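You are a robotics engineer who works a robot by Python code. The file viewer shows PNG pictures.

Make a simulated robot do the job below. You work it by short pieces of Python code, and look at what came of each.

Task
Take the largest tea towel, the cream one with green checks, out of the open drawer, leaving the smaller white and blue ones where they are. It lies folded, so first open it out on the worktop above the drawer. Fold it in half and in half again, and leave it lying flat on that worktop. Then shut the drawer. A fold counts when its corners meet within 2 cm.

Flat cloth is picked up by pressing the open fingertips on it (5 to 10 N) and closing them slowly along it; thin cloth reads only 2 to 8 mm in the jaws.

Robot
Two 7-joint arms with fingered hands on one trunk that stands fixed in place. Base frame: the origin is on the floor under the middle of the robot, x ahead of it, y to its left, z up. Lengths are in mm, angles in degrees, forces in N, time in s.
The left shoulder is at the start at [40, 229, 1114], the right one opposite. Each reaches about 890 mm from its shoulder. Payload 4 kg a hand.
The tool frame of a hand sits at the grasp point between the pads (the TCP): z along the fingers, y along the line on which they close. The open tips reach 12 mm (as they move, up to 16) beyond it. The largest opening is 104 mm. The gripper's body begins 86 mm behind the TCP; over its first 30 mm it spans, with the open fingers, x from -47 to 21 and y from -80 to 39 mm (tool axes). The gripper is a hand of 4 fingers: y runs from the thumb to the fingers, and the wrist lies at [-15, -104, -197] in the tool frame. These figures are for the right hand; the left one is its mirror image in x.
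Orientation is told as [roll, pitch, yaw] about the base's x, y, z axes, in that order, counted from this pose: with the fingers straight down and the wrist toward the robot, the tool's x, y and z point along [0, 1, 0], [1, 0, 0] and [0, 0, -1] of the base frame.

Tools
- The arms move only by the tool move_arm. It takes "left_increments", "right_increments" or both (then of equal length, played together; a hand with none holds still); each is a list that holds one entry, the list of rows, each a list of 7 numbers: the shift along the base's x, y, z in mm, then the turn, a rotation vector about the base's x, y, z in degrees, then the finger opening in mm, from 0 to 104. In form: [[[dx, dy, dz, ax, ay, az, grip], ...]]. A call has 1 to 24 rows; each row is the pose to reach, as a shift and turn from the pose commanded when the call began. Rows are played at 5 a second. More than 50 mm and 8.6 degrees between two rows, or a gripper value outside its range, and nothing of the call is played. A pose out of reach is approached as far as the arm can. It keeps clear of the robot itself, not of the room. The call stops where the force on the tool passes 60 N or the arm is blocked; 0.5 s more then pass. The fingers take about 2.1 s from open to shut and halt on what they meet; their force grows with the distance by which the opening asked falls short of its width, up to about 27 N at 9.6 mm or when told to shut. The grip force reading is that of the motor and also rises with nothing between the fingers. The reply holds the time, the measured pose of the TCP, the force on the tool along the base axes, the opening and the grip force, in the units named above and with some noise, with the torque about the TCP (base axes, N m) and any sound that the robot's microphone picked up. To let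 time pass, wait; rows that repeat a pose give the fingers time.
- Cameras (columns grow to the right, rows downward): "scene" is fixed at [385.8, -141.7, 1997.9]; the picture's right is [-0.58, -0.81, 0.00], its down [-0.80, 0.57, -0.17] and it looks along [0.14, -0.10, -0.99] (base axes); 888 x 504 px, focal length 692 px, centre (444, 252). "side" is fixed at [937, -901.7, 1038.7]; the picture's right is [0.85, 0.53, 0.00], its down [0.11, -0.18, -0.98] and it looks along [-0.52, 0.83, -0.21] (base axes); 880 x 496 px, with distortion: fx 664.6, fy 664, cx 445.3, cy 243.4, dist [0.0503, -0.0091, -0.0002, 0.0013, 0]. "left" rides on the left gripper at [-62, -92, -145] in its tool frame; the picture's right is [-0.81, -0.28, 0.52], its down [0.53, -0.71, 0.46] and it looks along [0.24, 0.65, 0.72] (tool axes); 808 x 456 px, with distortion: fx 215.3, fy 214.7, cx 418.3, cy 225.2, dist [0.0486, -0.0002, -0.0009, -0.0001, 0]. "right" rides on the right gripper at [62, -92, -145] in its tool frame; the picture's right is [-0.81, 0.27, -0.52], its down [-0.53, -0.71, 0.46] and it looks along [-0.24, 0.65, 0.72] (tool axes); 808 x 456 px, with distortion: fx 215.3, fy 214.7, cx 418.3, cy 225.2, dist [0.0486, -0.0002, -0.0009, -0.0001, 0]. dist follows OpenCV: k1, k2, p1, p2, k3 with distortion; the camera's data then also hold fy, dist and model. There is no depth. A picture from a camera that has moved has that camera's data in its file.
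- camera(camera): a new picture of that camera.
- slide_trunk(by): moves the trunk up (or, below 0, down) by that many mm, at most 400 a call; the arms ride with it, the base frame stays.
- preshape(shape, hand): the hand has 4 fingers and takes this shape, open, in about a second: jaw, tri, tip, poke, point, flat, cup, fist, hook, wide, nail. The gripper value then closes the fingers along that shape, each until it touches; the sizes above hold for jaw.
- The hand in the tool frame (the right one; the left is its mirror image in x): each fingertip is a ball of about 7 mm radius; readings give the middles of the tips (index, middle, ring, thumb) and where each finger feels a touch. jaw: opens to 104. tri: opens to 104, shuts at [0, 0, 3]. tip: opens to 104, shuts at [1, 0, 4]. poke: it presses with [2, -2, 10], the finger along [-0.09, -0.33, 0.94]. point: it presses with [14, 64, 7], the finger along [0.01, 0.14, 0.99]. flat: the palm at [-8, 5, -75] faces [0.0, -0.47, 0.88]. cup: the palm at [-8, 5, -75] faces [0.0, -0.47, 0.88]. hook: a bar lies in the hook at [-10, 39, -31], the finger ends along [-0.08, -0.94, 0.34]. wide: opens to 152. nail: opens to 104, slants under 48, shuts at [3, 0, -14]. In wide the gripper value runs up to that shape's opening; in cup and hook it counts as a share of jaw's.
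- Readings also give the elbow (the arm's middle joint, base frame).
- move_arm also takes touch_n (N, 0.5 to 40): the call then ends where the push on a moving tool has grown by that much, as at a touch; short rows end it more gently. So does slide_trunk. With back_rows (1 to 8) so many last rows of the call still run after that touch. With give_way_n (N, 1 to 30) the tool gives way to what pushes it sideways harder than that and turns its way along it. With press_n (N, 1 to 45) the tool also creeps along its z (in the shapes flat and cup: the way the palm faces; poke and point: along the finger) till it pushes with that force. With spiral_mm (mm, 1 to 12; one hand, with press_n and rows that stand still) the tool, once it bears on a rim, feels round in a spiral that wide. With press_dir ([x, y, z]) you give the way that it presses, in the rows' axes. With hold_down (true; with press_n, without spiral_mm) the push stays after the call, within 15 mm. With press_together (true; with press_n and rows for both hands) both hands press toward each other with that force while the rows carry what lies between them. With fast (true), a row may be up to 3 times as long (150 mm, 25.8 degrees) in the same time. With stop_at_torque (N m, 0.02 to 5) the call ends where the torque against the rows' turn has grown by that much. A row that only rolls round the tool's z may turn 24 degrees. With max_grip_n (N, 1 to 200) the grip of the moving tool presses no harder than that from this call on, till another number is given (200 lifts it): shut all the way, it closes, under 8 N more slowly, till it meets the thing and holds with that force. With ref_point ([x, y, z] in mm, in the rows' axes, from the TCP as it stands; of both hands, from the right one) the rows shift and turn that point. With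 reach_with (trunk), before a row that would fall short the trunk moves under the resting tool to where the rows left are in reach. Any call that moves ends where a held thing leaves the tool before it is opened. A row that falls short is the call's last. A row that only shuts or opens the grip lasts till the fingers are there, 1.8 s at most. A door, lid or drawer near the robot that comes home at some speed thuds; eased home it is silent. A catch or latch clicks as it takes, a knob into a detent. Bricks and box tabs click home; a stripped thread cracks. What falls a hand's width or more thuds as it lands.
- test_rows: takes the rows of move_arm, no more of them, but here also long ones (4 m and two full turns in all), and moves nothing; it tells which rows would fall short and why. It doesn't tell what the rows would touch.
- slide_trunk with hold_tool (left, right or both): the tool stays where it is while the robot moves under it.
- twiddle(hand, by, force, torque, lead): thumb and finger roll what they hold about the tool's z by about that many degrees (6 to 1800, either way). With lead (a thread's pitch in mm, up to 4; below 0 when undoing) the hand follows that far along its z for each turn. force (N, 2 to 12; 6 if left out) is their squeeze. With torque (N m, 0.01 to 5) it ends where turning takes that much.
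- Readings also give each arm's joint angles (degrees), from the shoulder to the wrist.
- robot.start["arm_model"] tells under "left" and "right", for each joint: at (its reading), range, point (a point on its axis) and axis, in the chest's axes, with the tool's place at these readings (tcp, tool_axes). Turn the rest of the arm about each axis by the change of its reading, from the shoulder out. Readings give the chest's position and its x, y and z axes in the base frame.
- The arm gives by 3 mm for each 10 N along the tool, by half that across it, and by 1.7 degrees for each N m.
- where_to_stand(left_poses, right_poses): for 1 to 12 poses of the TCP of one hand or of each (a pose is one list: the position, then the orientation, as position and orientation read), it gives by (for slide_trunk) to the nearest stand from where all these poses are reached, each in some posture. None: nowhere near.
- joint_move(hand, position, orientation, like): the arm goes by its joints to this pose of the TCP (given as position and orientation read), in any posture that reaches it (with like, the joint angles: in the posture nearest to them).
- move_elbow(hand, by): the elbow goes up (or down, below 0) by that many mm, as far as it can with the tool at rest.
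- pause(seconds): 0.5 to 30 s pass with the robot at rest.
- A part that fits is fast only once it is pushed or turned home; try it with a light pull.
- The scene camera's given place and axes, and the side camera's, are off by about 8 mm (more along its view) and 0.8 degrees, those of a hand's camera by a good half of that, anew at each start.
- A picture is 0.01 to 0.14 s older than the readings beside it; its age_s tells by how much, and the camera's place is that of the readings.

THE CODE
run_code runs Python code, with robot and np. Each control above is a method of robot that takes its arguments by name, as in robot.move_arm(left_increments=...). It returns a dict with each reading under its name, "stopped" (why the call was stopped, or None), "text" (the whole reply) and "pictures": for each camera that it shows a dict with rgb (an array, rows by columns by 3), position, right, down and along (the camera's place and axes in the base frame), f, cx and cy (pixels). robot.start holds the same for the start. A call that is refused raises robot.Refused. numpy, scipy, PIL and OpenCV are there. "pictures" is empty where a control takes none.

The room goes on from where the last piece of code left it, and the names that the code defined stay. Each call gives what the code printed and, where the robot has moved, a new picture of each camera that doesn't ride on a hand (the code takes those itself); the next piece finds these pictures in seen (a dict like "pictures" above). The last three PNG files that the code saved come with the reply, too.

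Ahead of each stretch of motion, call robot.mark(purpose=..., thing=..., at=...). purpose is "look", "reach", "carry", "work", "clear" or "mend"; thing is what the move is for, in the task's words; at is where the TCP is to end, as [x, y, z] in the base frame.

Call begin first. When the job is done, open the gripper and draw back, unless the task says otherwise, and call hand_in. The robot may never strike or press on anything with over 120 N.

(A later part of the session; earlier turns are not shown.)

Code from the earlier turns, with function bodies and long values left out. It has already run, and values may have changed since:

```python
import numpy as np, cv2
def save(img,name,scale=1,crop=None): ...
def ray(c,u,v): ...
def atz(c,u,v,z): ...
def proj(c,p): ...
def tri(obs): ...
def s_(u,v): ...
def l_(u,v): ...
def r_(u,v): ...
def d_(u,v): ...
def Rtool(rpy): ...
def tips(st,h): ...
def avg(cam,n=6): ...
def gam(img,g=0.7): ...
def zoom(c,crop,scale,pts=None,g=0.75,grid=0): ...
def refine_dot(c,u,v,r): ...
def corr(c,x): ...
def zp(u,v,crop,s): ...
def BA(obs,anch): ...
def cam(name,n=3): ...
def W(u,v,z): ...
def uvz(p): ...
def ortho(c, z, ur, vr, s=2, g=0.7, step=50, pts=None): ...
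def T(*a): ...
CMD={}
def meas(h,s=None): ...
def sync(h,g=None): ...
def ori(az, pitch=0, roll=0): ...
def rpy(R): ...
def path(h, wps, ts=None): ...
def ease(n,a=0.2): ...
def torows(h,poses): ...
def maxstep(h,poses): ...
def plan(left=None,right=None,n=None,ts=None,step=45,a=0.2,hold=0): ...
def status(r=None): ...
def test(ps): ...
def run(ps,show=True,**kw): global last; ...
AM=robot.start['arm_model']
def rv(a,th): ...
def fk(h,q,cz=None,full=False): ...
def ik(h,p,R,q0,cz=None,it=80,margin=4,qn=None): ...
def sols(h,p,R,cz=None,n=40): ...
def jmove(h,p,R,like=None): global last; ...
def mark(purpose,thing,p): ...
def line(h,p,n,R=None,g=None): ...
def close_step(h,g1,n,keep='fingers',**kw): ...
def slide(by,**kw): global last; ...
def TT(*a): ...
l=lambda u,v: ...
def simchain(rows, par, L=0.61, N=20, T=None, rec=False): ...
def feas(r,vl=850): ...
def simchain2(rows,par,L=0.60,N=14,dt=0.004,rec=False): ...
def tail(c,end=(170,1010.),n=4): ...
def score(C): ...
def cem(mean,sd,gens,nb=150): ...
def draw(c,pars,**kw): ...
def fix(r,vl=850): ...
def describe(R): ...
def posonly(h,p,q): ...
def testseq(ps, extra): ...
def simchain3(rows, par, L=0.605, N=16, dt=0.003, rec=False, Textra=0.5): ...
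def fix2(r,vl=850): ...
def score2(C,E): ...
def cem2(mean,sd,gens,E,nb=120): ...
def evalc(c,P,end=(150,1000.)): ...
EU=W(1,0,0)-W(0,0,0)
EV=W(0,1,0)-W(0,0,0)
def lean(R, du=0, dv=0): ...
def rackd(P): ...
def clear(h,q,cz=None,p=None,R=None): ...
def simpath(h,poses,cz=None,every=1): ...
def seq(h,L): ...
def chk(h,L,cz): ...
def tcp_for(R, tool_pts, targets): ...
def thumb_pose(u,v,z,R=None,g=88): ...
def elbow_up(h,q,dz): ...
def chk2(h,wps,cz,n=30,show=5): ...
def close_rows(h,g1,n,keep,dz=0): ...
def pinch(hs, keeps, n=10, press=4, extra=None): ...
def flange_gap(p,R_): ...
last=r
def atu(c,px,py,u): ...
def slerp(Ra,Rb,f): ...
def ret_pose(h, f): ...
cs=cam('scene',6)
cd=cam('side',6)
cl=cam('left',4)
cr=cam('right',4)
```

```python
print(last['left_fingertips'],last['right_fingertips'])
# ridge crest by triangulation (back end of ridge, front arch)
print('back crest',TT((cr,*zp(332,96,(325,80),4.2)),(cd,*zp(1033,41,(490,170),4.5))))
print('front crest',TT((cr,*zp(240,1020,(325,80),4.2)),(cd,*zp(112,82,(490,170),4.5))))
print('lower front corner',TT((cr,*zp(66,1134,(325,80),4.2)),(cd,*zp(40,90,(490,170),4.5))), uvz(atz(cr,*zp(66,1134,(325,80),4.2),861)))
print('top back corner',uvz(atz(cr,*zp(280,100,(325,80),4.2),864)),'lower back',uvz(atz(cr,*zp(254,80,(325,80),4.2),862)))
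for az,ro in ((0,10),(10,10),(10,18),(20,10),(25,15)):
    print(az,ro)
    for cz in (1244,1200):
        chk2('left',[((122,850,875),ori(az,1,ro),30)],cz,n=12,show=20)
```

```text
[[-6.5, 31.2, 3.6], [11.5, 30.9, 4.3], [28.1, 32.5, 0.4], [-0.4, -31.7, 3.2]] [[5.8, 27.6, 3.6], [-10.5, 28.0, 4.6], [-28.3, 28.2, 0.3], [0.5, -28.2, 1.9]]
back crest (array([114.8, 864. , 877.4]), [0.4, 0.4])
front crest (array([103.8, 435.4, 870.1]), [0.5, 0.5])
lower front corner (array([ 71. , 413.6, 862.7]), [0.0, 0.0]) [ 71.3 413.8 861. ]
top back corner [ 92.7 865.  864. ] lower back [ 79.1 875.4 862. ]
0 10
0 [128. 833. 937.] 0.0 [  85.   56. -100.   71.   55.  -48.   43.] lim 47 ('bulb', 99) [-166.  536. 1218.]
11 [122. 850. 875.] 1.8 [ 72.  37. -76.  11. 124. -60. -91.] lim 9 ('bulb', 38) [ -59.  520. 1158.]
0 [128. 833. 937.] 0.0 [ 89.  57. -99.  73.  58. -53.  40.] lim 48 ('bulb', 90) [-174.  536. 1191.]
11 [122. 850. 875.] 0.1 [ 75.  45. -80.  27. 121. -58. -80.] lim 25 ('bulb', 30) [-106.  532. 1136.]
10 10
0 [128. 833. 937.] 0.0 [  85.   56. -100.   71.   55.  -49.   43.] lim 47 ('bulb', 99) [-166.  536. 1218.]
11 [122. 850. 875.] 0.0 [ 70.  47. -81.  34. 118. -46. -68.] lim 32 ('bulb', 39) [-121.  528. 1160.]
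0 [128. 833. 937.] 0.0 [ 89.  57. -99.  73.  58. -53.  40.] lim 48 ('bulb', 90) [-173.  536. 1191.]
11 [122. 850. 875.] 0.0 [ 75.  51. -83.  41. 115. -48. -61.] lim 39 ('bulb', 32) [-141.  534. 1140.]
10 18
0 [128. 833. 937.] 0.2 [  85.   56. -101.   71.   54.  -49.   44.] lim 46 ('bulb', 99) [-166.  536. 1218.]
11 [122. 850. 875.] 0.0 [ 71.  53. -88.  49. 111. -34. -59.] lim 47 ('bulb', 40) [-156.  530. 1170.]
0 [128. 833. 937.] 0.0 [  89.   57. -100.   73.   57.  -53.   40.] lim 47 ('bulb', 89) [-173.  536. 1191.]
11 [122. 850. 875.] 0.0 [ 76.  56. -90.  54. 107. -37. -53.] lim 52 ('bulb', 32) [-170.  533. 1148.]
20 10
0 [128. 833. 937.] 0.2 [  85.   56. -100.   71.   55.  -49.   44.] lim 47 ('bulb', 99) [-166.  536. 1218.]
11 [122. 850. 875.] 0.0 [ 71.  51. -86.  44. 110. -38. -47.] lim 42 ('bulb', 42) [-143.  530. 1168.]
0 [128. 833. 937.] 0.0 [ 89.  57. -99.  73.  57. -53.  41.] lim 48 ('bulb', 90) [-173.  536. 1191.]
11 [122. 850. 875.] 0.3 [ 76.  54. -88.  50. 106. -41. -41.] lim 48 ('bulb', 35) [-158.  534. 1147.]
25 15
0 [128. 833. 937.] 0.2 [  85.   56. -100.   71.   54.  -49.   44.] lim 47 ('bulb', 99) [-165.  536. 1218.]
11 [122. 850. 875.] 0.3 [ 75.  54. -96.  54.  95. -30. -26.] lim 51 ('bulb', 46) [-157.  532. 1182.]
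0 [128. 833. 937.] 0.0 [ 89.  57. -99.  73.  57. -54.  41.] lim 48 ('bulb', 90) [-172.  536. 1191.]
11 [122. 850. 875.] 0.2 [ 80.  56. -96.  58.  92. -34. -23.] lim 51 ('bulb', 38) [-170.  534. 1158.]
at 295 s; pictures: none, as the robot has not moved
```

```python
def by_thumb(u,v,z,R,g):
    o=R@np.array([0,-(g/2+7.7),2.5]);return (u-o@EU,v-o@EV,z)
Rs=ori(8,2,10)
pA=by_thumb(106,852,893,Rs,28);pB=by_thumb(99,851,876,Rs,35)
print(pA,pB)
mark('reach','hem of the cream towel, back corner',pB)
ps=plan(left=[(pA,Rs,28)],n=10)
ps['left']+=seq('left',[(tuple((np.array(pA)+pB)/2),Rs,31.5),(pB,Rs,35)])
r=run(ps)
print([uvz(t).round(0) for t in tips(last,'left')])
cl=cam('left',3);cr=cam('right',3);cd=cam('side',3)
save(zoom(cl,(300,150,620,400),3.5),'l.png')
save(zoom(cr,(345,60,465,220),6,g=1.1),'r_zoom.png')
save(zoom(cd,(490,150,850,230),4.5,g=0.7),'s_zoom.png')
```

```text
(np.float64(127.46801037321622), np.float64(854.4462128830986), 893) (np.float64(123.9347892333381), np.float64(853.9120176079531), 876)

t 298.0 chest z 1241.5
left uvz [126.6 853.9 890.3] rpy [9.2, -2.1, -36.9] F [-0.1 -0.5  0.1] w 31.9 gf 0.1 elbow [-111.5  526.1 1162.8] q [70.3, 45.3, -75.9, 29.7, 117.2, -50.6, -72.0]
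right uvz [111.8 467.2 939.9] rpy [4.7, -1.6, 26.8] F [ 0.2  0.5 -0.6] w 41.3 gf 0.1 elbow [ 343.2  146.5 1103.8] q [65.4, -10.2, -87.3, 93.6, 29.3, -83.4, 75.6]
[array([149., 852., 887.]), array([148., 868., 889.]), array([146., 885., 895.]), array([104., 852., 886.])]
at 298 s; pictures: scene, side, l.png, r_zoom.png, s_zoom.png
```

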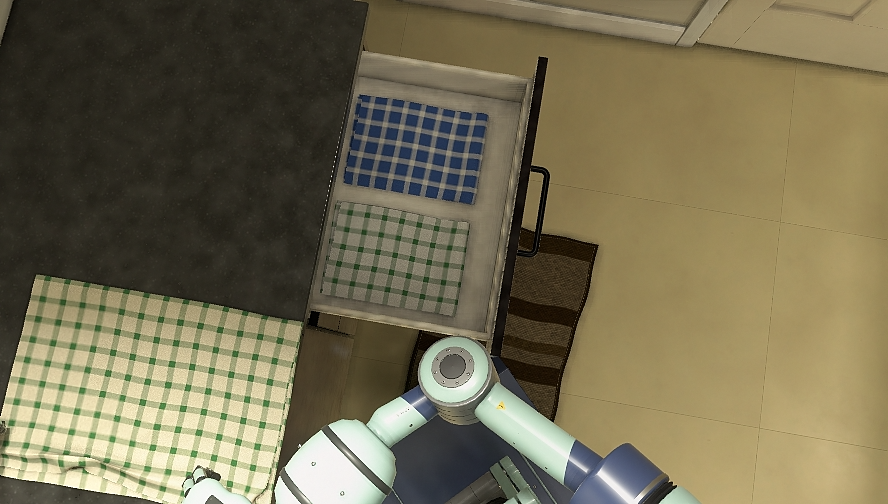

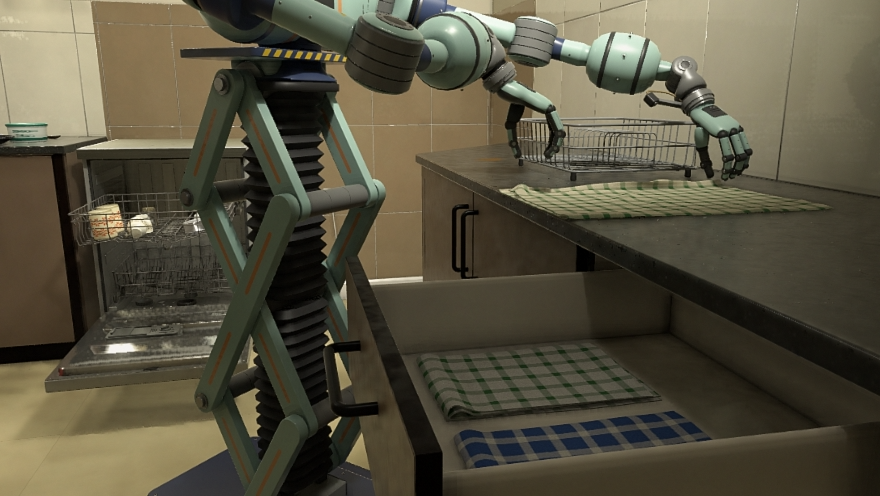

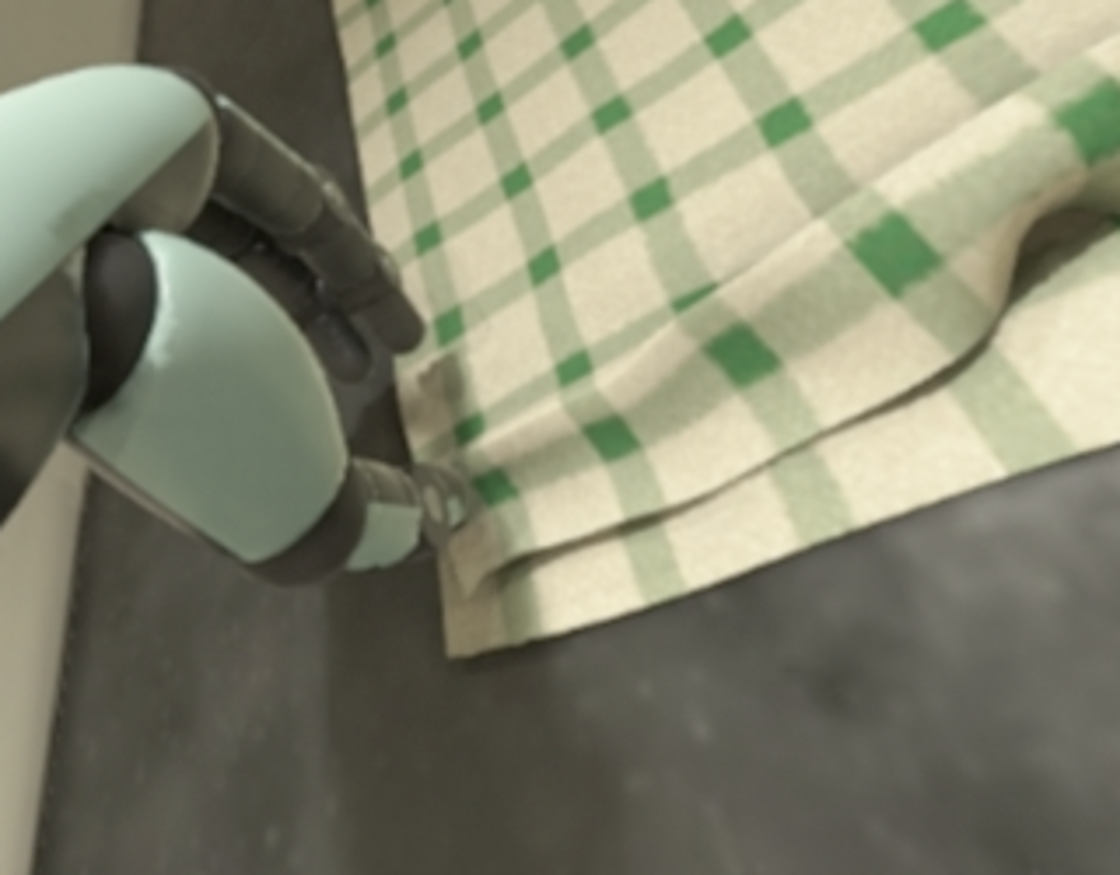

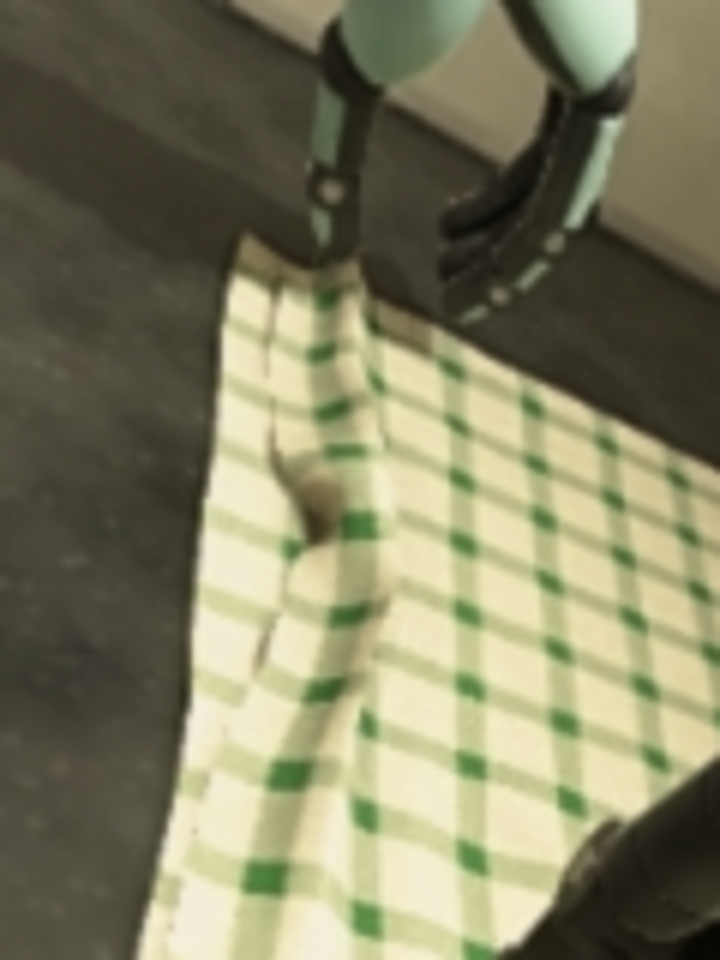

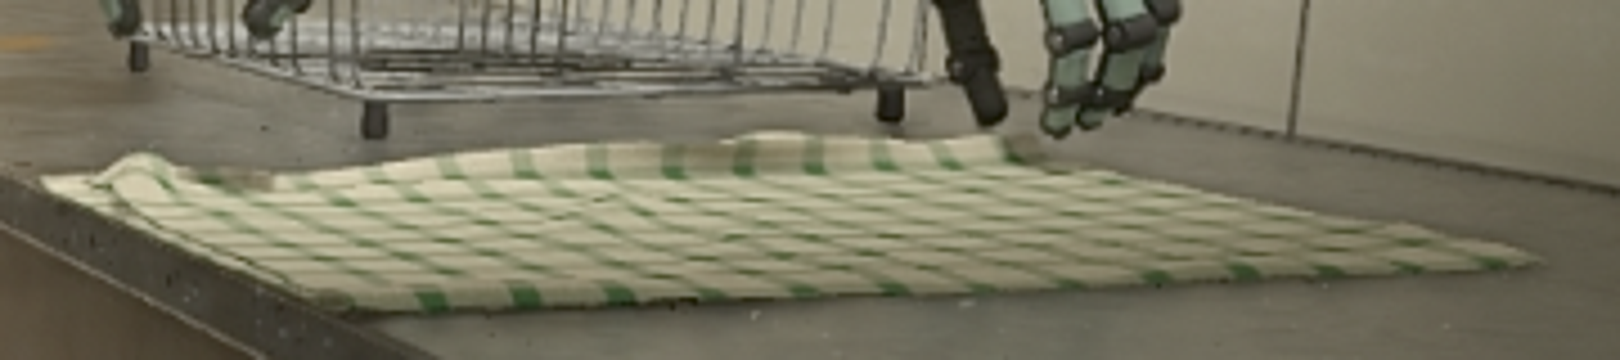

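```python
print(last['text'][:300])
for Rr in (ori(8,2,10),ori(10,2,15),ori(12,2,18)):
    test({'left':seq('left',[(by_thumb(102,851,883,Rr,32),Rr,32),(by_thumb(99,851,874,Rr,35),Rr,35),(by_thumb(80,851,872,Rr,54),Rr,54)])})
save(ortho(cl,863,(50,200),(680,900),4,g=0.9),'lo.png')
```

```text
time_s: 298.0
left_position: [691.5, 516.7, 890.3]
left_orientation: [9.2, -2.1, -36.9]
left_wrist_force: [-0.4, -0.3, 0.1]
left_wrist_torque: [-0.01, -0.01, 0.0]
left_gripper_width: 31.9
left_grasp_force: 0.1
left_shape: jaw
left_fingertips: [[-6.1, 21.8, 3.4], [10.9, 23.4, 4.0], [28.2, 23.2, 0.5],
3 rows: every row is in reach
left fingertips at the last pose, as now bent (base frame): [[698.0, 507.0, 867.0], [708.0, 520.0, 870.0], [718.0, 533.0, 877.0], [665.0, 539.0, 868.0]]
3 rows: every row is in reach
left fingertips at the last pose, as now bent (base frame): [[699.0, 509.0, 867.0], [709.0, 522.0, 871.0], [718.0, 534.0, 880.0], [665.0, 539.0, 868.0]]
3 rows: every row is in reach
left fingertips at the last pose, as now bent (base frame): [[700.0, 510.0, 866.0], [710.0, 524.0, 872.0], [718.0, 536.0, 881.0], [666.0, 540.0, 868.0]]
at 298 s; pictures: scene, side, lo.png
```

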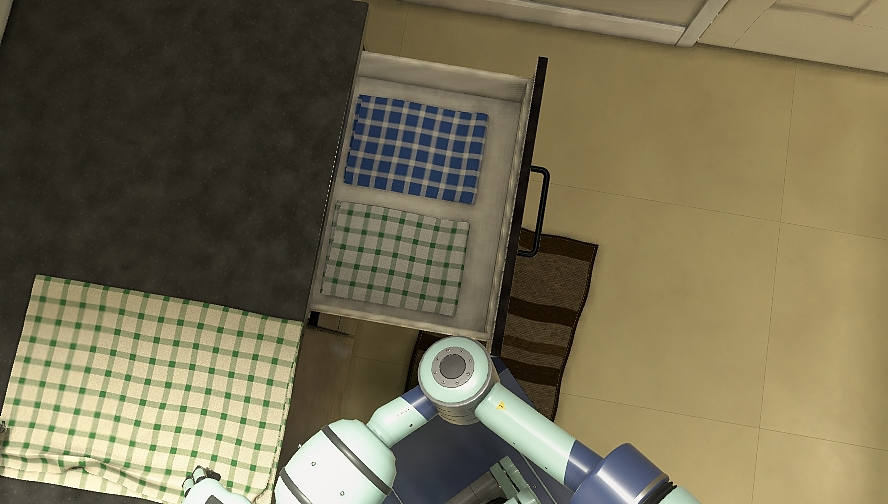

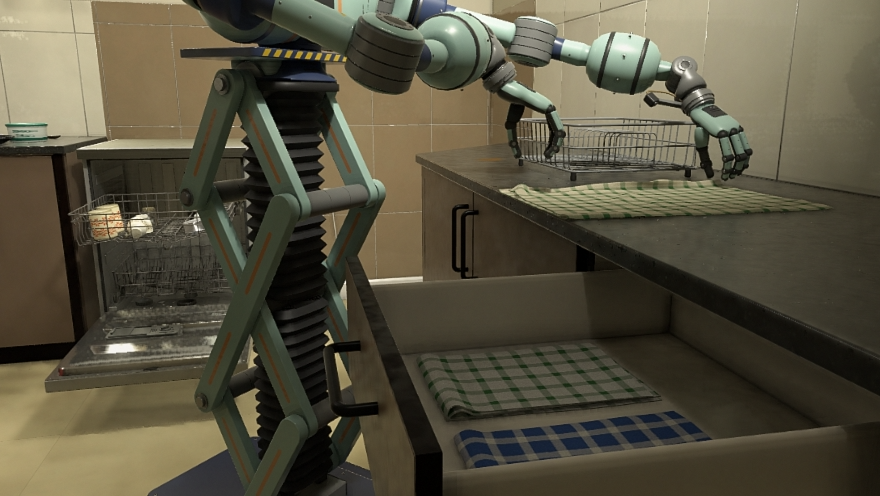

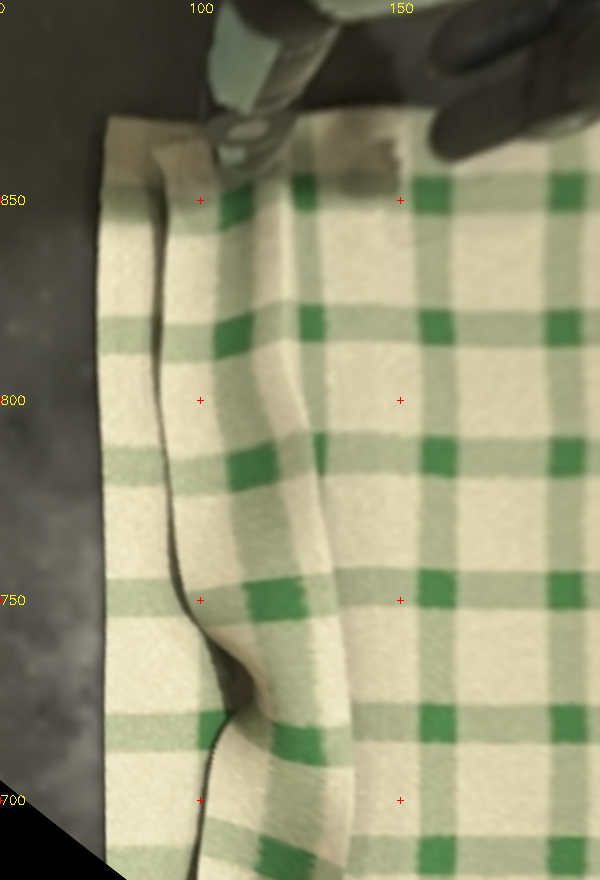

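```python
print(last['text'][300:]);print(last['stopped'])
r_=robot.camera(camera='left');print([k for k in r_ if k!='pictures']);print(r_['text'][:500])
```

```text
[0.4, -23.1, 3.1]]
left_joint angles: [70.3, 45.3, -75.9, 29.7, 117.2, -50.6, -72.0]
left_elbow: [291.6, 451.9, 1162.8]
left hand out of reach, approached as far as the arm can: row 11 (row 11: the arm is stretched; short by 7.0 mm and 1.0 degrees)
right_position: [408.5, 252.7, 939.9]
right_orientation: [4.7, -1.6, 26.8]
right_wrist_force: [0.5, 0.2, -0.6]
right_wrist_torque: [-0.02, 0.02, 0.02]
right_gripper_width: 41.3
right_grasp_force: 0.1
right_shape: jaw
right_fingertips: [[5.8, 27.6, 3.6], [-10.5, 28.0, 4.6], [-28.3, 28.2, 0.3], [0.5, -28.2, 1.9]]
right_joint angles: [65.4, -10.2, -87.3, 93.6, 29.3, -83.4, 75.6]
right_elbow: [346.8, -137.9, 1103.8]
left joints allow a turn about the tool's z of: [0.0, 0.0]
trunk travel left (down, up): [-449.0, 58.0]
chest position: [17.2, -1.5, 1241.5]
chest axes: [[0.9999, 0.0, -0.0138], [0.0, 1.0, -0.0001], [0.0138, 0.0001, 0.9999]]
stops so far: 1, the hardest at 97 N
None
['stopped', 'text', 'taken']
taken
at 298 s; pictures: none, as the robot has not moved
```

```python
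Rs=ori(10,2.5,16)
mark('work','smooth the hem of the cream towel',by_thumb(79,846,874,Rs,57))
L=[(by_thumb(102,850,884,ori(9,2.2,13),33),ori(9,2.2,13),33),(by_thumb(100,849,879,Rs,35),Rs,35),(by_thumb(98.5,849,875,Rs,37),Rs,37)]
r=run({'left':seq('left',L)})
print([uvz(t).round(0) for t in tips(last,'left')])
ps={'left':[tuple(CMD['left'])]*2+close_rows('left',55,6,'fingers')}
r=run(ps,press_n=3,press_dir=[0,0,-1])
print([uvz(t).round(0) for t in tips(last,'left')]);print([l for l in r['text'].split('\n') if 'touch' in l or 'reach' in l])
cl=cam('left',3);cr=cam('right',3)
save(zoom(cl,(300,150,700,456),2.8),'l.png')
save(zoom(cr,(345,60,465,220),6,g=1.1),'r_zoom.png')
save(ortho(cl,863,(50,200),(640,900),4,g=0.9),'lo.png')
```

```text
t 299.1 chest z 1241.6
left uvz [124.  851.1 875.4] rpy [16.5, -2.5, -35.2] F [-0.1 -0.1  1.2] w 37.2 gf 0.0 elbow [-157.9  524.  1154.5] q [67.3, 52.3, -79.8, 46.7, 110.3, -36.3, -61.8]
right uvz [111.8 467.2 939.8] rpy [4.7, -1.6, 26.8] F [-0.1  0.1  0.3] w 41.3 gf 0.0 elbow [ 343.2  146.5 1103.8] q [65.4, -10.1, -87.3, 93.6, 29.3, -83.4, 75.6]
[array([149., 850., 872.]), array([148., 867., 875.]), array([146., 882., 885.]), array([ 98., 847., 871.])]
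t 301.0 chest z 1242.6
left uvz [116.  848.5 874.1] rpy [16.7, -2.4, -35.2] F [1.1 1.1 3.6] w 55.0 gf 0.0 elbow [-163.6  526.4 1158.5] q [66.7, 53.7, -79.6, 48.5, 110.1, -36.1, -61.5]
right uvz [111.7 466.6 940.2] rpy [4.7, -1.7, 26.8] F [ 0.4 -0.5  0.1] w 41.3 gf 0.1 elbow [ 343.2  146.5 1103.8] q [65.4, -10.1, -87.3, 93.6, 29.3, -83.4, 75.6]
[array([151., 849., 870.]), array([148., 866., 874.]), array([145., 880., 884.]), array([ 79., 844., 870.])]
[]
at 301 s; pictures: scene, side, l.png, r_zoom.png, lo.png
```

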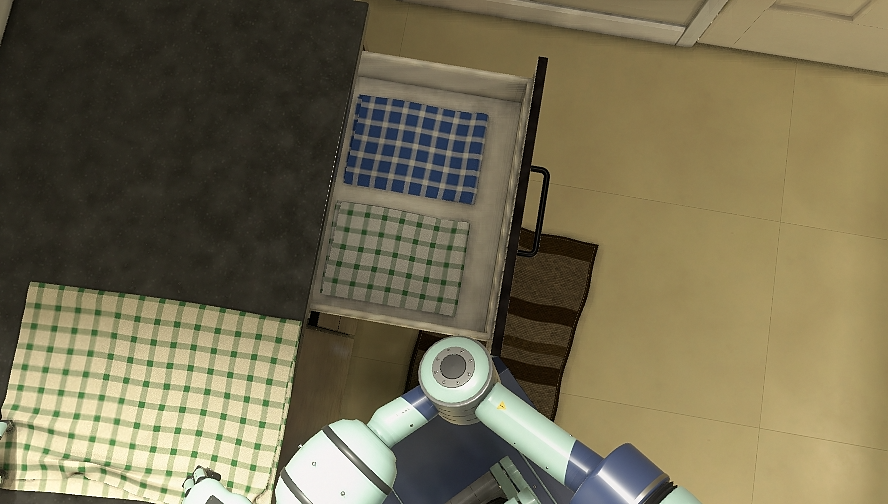

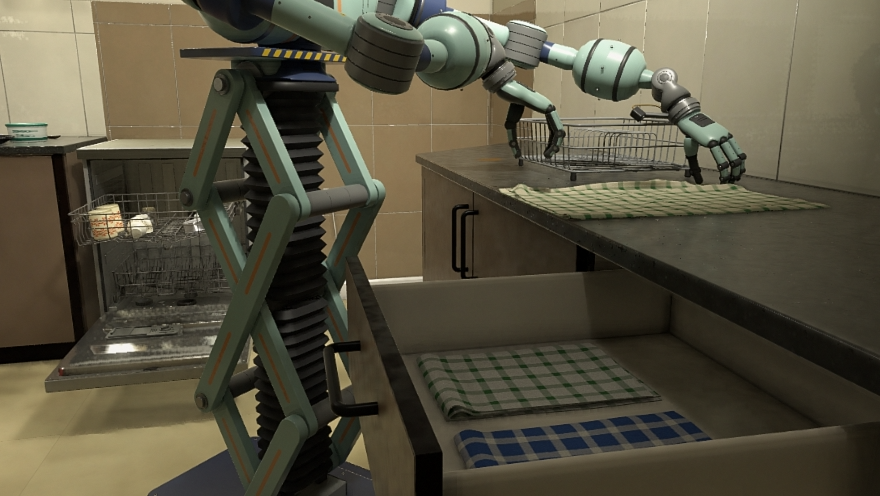

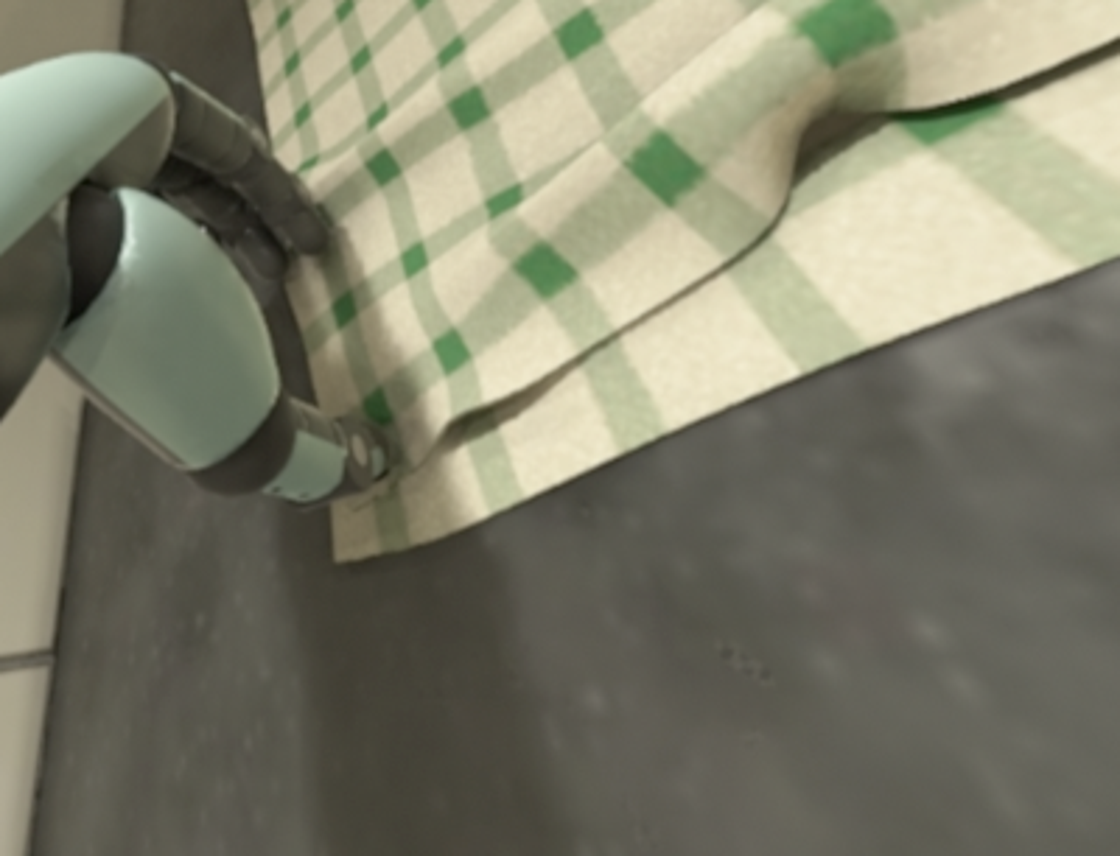

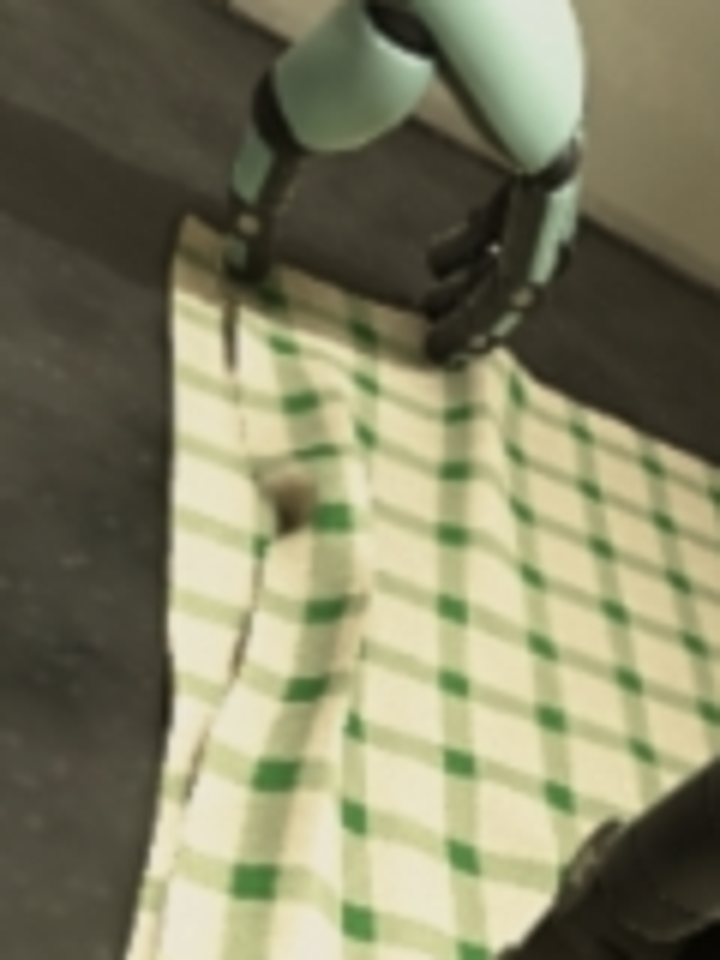

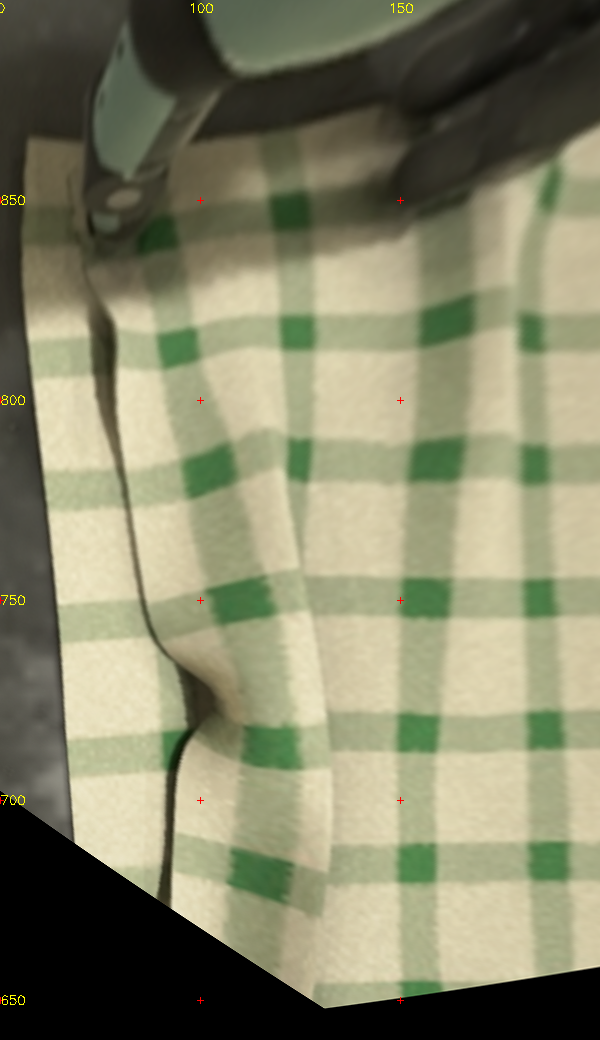

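```python
Rf=ori(50,9,6);Rp=ori(92,1.5,0)
pH=by_thumb(96,446,897,Rf,40)
wl=[((112,845,915),ori(12,3,15),50),((100,640,925),ori(35,6,9),45),(pH,Rf,40)]
wr=[((230,545,930),ori(87,2,1),62),((268,572,900),Rp,70),((270,574,876),Rp,70)]
chk2('left',wl,1242,n=20,show=3);chk2('right',wr,1242,n=20,show=5)
ps=plan(left=wl,right=wr,n=15)
test(ps)
for a_,b_ in zip(ps['left'],ps['right']): print(uvz(a_[0]).round(0),uvz(b_[0]).round(0))
```

```text
0 [115. 848. 885.] 0.0 [ 68.  54. -81.  49. 109. -38. -59.] lim 47 ('bulb', 42) [-168.  525. 1164.]
3 [110. 839. 917.] 0.0 [ 72.  59. -84.  58. 104. -38. -47.] lim 56 ('cam', 62) [-193.  525. 1184.]
6 [104. 773. 923.] 0.1 [ 77.  69. -93.  83.  79. -32.  -7.] lim 54 ('h0', 58) [-250.  513. 1206.]
9 [100. 679. 925.] 0.0 [ 74.  77. -93. 108.  48. -39.  34.] lim 36 ('h0', 54) [-291.  496. 1212.]
12 [101. 601. 923.] 0.0 [ 70.  79. -92. 124.  31. -52.  59.] lim 20 ('h0', 65) [-302.  490. 1208.]
15 [106. 527. 912.] 0.0 [ 65.  75. -93. 136.  18. -67.  77.] lim 8 ('bulb', 124) [-284.  497. 1190.]
18 [113. 475. 899.] 6.7 [ 63.  67. -97. 140.  12. -80.  88.] lim 4 ('bulb', 140) [-246.  508. 1166.]
19 [114. 466. 897.] 9.8 [  65.   65. -100.  140.   12.  -82.   91.] lim 4 ('bulb', 143) [-234.  512. 1166.]
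0 [116. 470. 940.] 0.2 [ 66.  -9. -87.  93.  30. -82.  74.] lim 14 ('h3', 182) [ 346.  142. 1106.]
5 [164. 501. 938.] 0.0 [ 68.  -7. -85.  86.  36. -72.  62.] lim 16 ('h3', 203) [ 365.  136. 1118.]
10 [216. 536. 932.] 0.0 [ 70.  -6. -84.  75.  44. -62.  46.] lim 17 ('h3', 236) [ 373.  136. 1131.]
15 [266. 570. 906.] 0.0 [ 70.  -9. -84.  58.  54. -51.  25.] lim 14 ('cam', 258) [ 358.  146. 1133.]
19 [270. 574. 876.] 0.0 [ 68. -10. -85.  52.  55. -47.  21.] lim 13 ('cam', 256) [ 346.  149. 1121.]
15 rows: every row is in reach
left fingertips at the last pose, as now bent (base frame): [[445.0, 248.0, 896.0], [443.0, 265.0, 898.0], [441.0, 281.0, 904.0], [374.0, 249.0, 887.0]]
right fingertips at the last pose, as now bent (base frame): [[610.0, 241.0, 872.0], [623.0, 230.0, 872.0], [636.0, 218.0, 876.0], [577.0, 196.0, 872.0]]
[115. 848. 890.] [118. 471. 940.]
[113. 846. 912.] [128. 477. 940.]
[110. 839. 917.] [142. 486. 940.]
[108. 816. 920.] [157. 496. 939.]
[105. 783. 922.] [172. 506. 938.]
[103. 742. 924.] [186. 515. 936.]
[101. 700. 925.] [200. 524. 935.]
[100. 660. 925.] [213. 533. 933.]
[100. 626. 925.] [226. 542. 931.]
[101. 593. 922.] [240. 552. 927.]
[103. 560. 918.] [255. 562. 918.]
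[106. 527. 912.] [266. 570. 906.]
[110. 499. 905.] [269. 573. 894.]
[112. 478. 900.] [270. 574. 883.]
[114. 466. 897.] [270. 574. 876.]
at 301 s; pictures: scene, side
```

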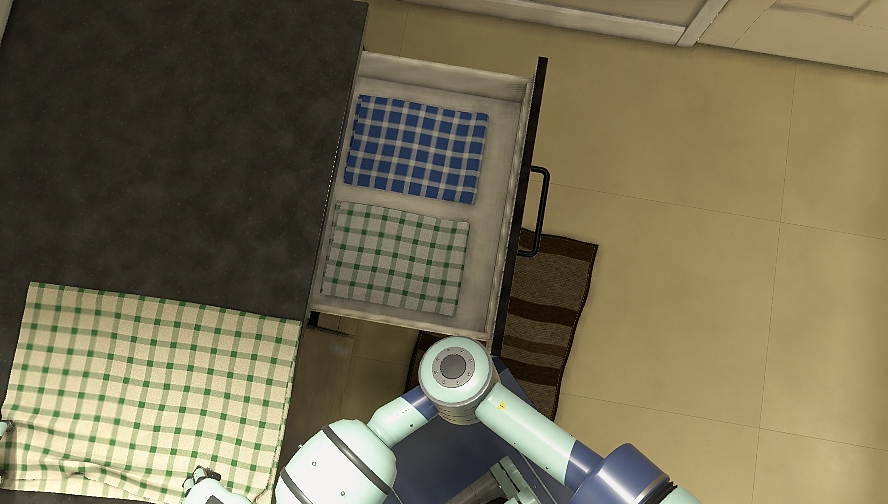

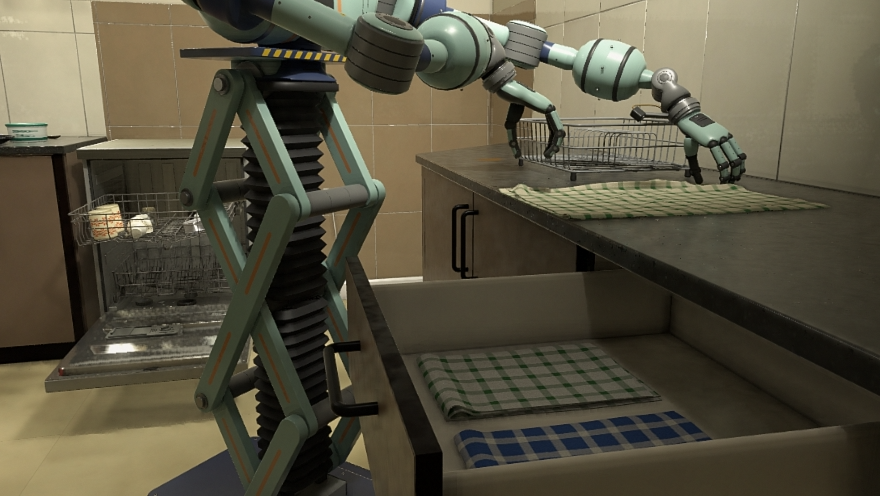

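```python
print(np.array(AM['left']['range']).round(0).tolist());print(np.array(AM['right']['range']).round(0).tolist())
for az,pi,ro in ((60,6,4),(70,6,4),(80,6,4),(80,6,10),(90,6,4),(90,3,8)):
    Rf=ori(az,pi,ro);print(az,pi,ro)
    chk2('left',[((112,845,915),ori(12,3,15),50),((110,640,925),ori(45,5,9),45),(by_thumb(96,446,897,Rf,40),Rf,40),(by_thumb(78,424,873,Rf,40),Rf,40)],1242,n=20,show=30)
```

```text
[[-66.0, 170.0], [-23.0, 147.0], [-147.0, 147.0], [2.0, 144.0], [-164.0, 164.0], [-115.0, 115.0], [-172.0, 172.0]]
[[-66.0, 170.0], [-23.0, 147.0], [-147.0, 147.0], [2.0, 144.0], [-164.0, 164.0], [-115.0, 115.0], [-172.0, 172.0]]
60 6 4
0 [115. 848. 886.] 0.0 [ 68.  54. -81.  50. 109. -38. -59.] lim 48 ('bulb', 43) [-168.  525. 1165.]
16 [110. 474. 899.] 2.5 [ 64.  64. -96. 140.  18. -89.  96.] lim 4 ('bulb', 143) [-229.  512. 1162.]
17 [106. 460. 890.] 7.1 [ 65.  62. -99. 140.  16. -90.  99.] lim 4 ('elbow', 143) [-219.  514. 1158.]
18 [ 98. 452. 880.] 10.5 [  65.   62. -103.  140.   14.  -90.  102.] lim 4 ('elbow', 142) [-216.  514. 1157.]
19 [ 92. 447. 873.] 12.0 [  66.   61. -107.  140.   13.  -90.  104.] lim 4 ('elbow', 142) [-214.  515. 1158.]
70 6 4
0 [115. 848. 886.] 0.0 [ 68.  54. -81.  50. 109. -38. -59.] lim 48 ('bulb', 43) [-168.  525. 1165.]
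17 [102. 462. 890.] 2.2 [  62.   59.  -96.  140.   18. -100.  107.] lim 4 ('elbow', 131) [-205.  514. 1145.]
18 [ 93. 454. 880.] 5.4 [  62.   59.  -99.  140.   16. -100.  109.] lim 4 ('elbow', 129) [-203.  513. 1142.]
19 [ 88. 450. 873.] 6.9 [  62.   58. -102.  140.   15. -100.  110.] lim 4 ('elbow', 129) [-202.  513. 1142.]
80 6 4
0 [115. 848. 886.] 0.0 [ 69.  55. -81.  50. 109. -38. -59.] lim 48 ('bulb', 44) [-169.  525. 1165.]
19 [ 83. 451. 873.] 0.2 [  58.   56.  -96.  140.   18. -108.  117.] lim 4 ('elbow', 118) [-195.  509. 1126.]
80 6 10
0 [115. 848. 886.] 0.0 [ 69.  54. -81.  50. 109. -38. -59.] lim 48 ('bulb', 44) [-169.  525. 1165.]
19 [ 84. 451. 873.] 0.2 [  69.   52. -107.  138.   25. -111.  120.] lim 4 ('elbow', 130) [-156.  522. 1148.]
90 6 4
0 [115. 848. 888.] 0.0 [ 69.  55. -81.  50. 109. -38. -58.] lim 48 ('bulb', 45) [-169.  525. 1166.]
19 [ 78. 451. 873.] 0.3 [  71.   52. -110.  138.   29. -111.  134.] lim 4 ('elbow', 138) [-154.  524. 1158.]
90 3 8
0 [115. 848. 888.] 0.0 [ 69.  55. -81.  50. 109. -38. -58.] lim 48 ('bulb', 45) [-169.  525. 1166.]
19 [ 78. 452. 873.] 0.3 [  71.   51. -106.  136.   35. -111.  130.] lim 4 ('elbow', 137) [-152.  524. 1157.]
at 301 s; pictures: none, as the robot has not moved
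```

```python
Rf=ori(72,7,4);Rp=ori(92,1.5,0)
pH=by_thumb(156,470,903,Rf,40)
psl=plan(left=[((113,846,912),ori(12,3,15),52),((118,680,928),ori(42,5,9),46),(pH,Rf,40)],n=21,a=0.25)['left']
psr=plan(right=[((205,535,925),ori(87,2,1),62),((234,554,895),Rp,70),((235,555,873.8),Rp,70)],n=10,a=0.25)['right']
psr+=[psr[-1]]+[(W(235+60*s,555+24*s,873.8),Rp,70) for s in ease(9,0.3)]
psr+=[psr[-1]]
ps={'left':psl,'right':psr};test(ps)
for a_,b_ in zip(ps['left'],ps['right']): print(uvz(a_[0]).round(0),uvz(b_[0]).round(0))
print(maxstep('left',psl),maxstep('right',psr))
```

```text
21 rows: every row is in reach
left fingertips at the last pose, as now bent (base frame): [[500.0, 247.0, 901.0], [492.0, 262.0, 902.0], [484.0, 276.0, 908.0], [434.0, 220.0, 894.0]]
right fingertips at the last pose, as now bent (base frame): [[632.0, 227.0, 870.0], [645.0, 216.0, 870.0], [657.0, 204.0, 874.0], [598.0, 182.0, 870.0]]
[115. 848. 884.] [120. 473. 940.]
[114. 848. 897.] [134. 484. 939.]
[113. 846. 910.] [152. 498. 937.]
[113. 843. 914.] [170. 511. 934.]
[113. 832. 918.] [188. 523. 930.]
[114. 814. 921.] [204. 534. 926.]
[114. 789. 924.] [221. 546. 915.]
[115. 761. 926.] [233. 554. 898.]
[116. 732. 927.] [235. 555. 884.]
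[117. 704. 928.] [235. 555. 874.]
[118. 679. 928.] [235. 555. 874.]
[120. 656. 928.] [238. 556. 874.]
[124. 634. 926.] [244. 559. 874.]
[128. 611. 924.] [252. 562. 874.]
[134. 588. 921.] [261. 565. 874.]
[141. 566. 918.] [269. 569. 874.]
[147. 545. 914.] [278. 572. 874.]
[153. 528. 911.] [286. 575. 874.]
[158. 514. 907.] [292. 578. 874.]
[162. 503. 905.] [295. 579. 874.]
[165. 496. 903.] [295. 579. 874.]
(np.float64(29.071939350895537), np.float64(4.089049169490663)) (np.float64(23.543752506748444), np.float64(3.013509714481267))
at 301 s; pictures: scene, side
```

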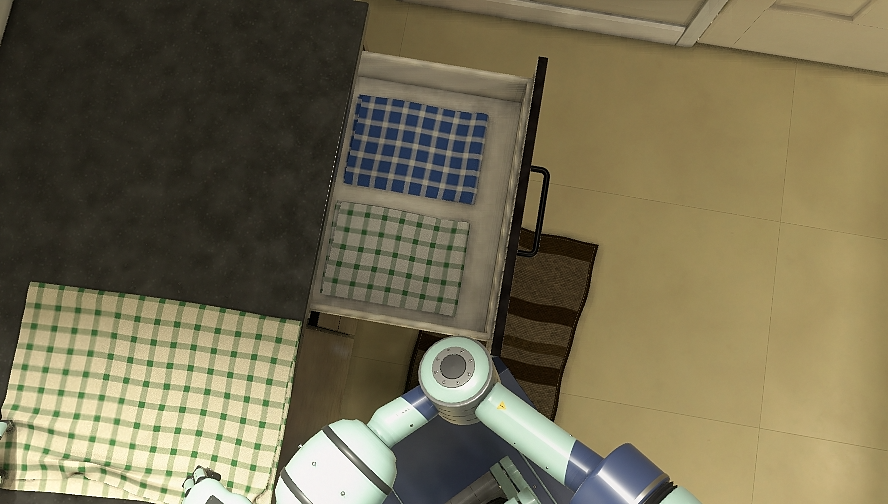

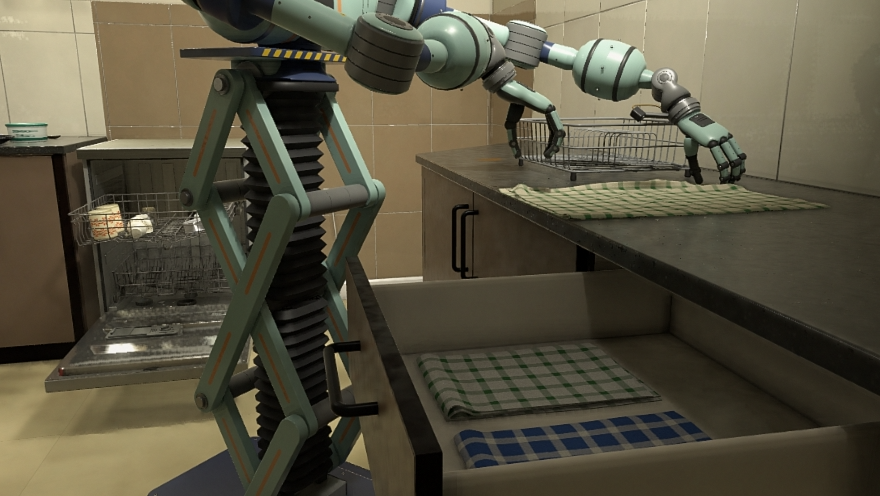

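```python
mark('work','slide the halved towel onto the worktop and pin it',(295,579,874))
r=run(ps);print([l for l in r['text'].split('\n') if 'touch' in l or 'reach' in l or 'short' in l])
cs=cam('scene',4);cd=cam('side',4);cl=cam('left',3);cr=cam('right',3)
save(ortho(cs,863,(50,560),(380,960),1.6),'o_scene.png')
save(np.vstack([gam(cl['rgb'],0.9),gam(cr['rgb'],0.9)]),'hands.png')
save(zoom(cd,(490,150,880,240),4,g=0.7),'s_zoom.png')
```

```text
t 306.6 chest z 1244.3
left uvz [163.9 497.5 900.9] rpy [4.1, -7.2, 26.7] F [ 0.6 -0.8 -0.8] w 41.3 gf 0.2 elbow [-162.3  520.8 1137.9] q [62.9, 51.8, -90.5, 129.2, 20.8, -99.6, 103.2]
right uvz [294.1 577.5 872.6] rpy [0.0, -1.0, 47.2] F [-0.6 -0.4  2.3] w 45.8 gf 0.7 elbow [ 343.1  149.8 1122.5] q [68.2, -10.3, -83.1, 47.8, 56.7, -45.9, 15.4]
[]
at 307 s; pictures: scene, side, o_scene.png, hands.png, s_zoom.png
```

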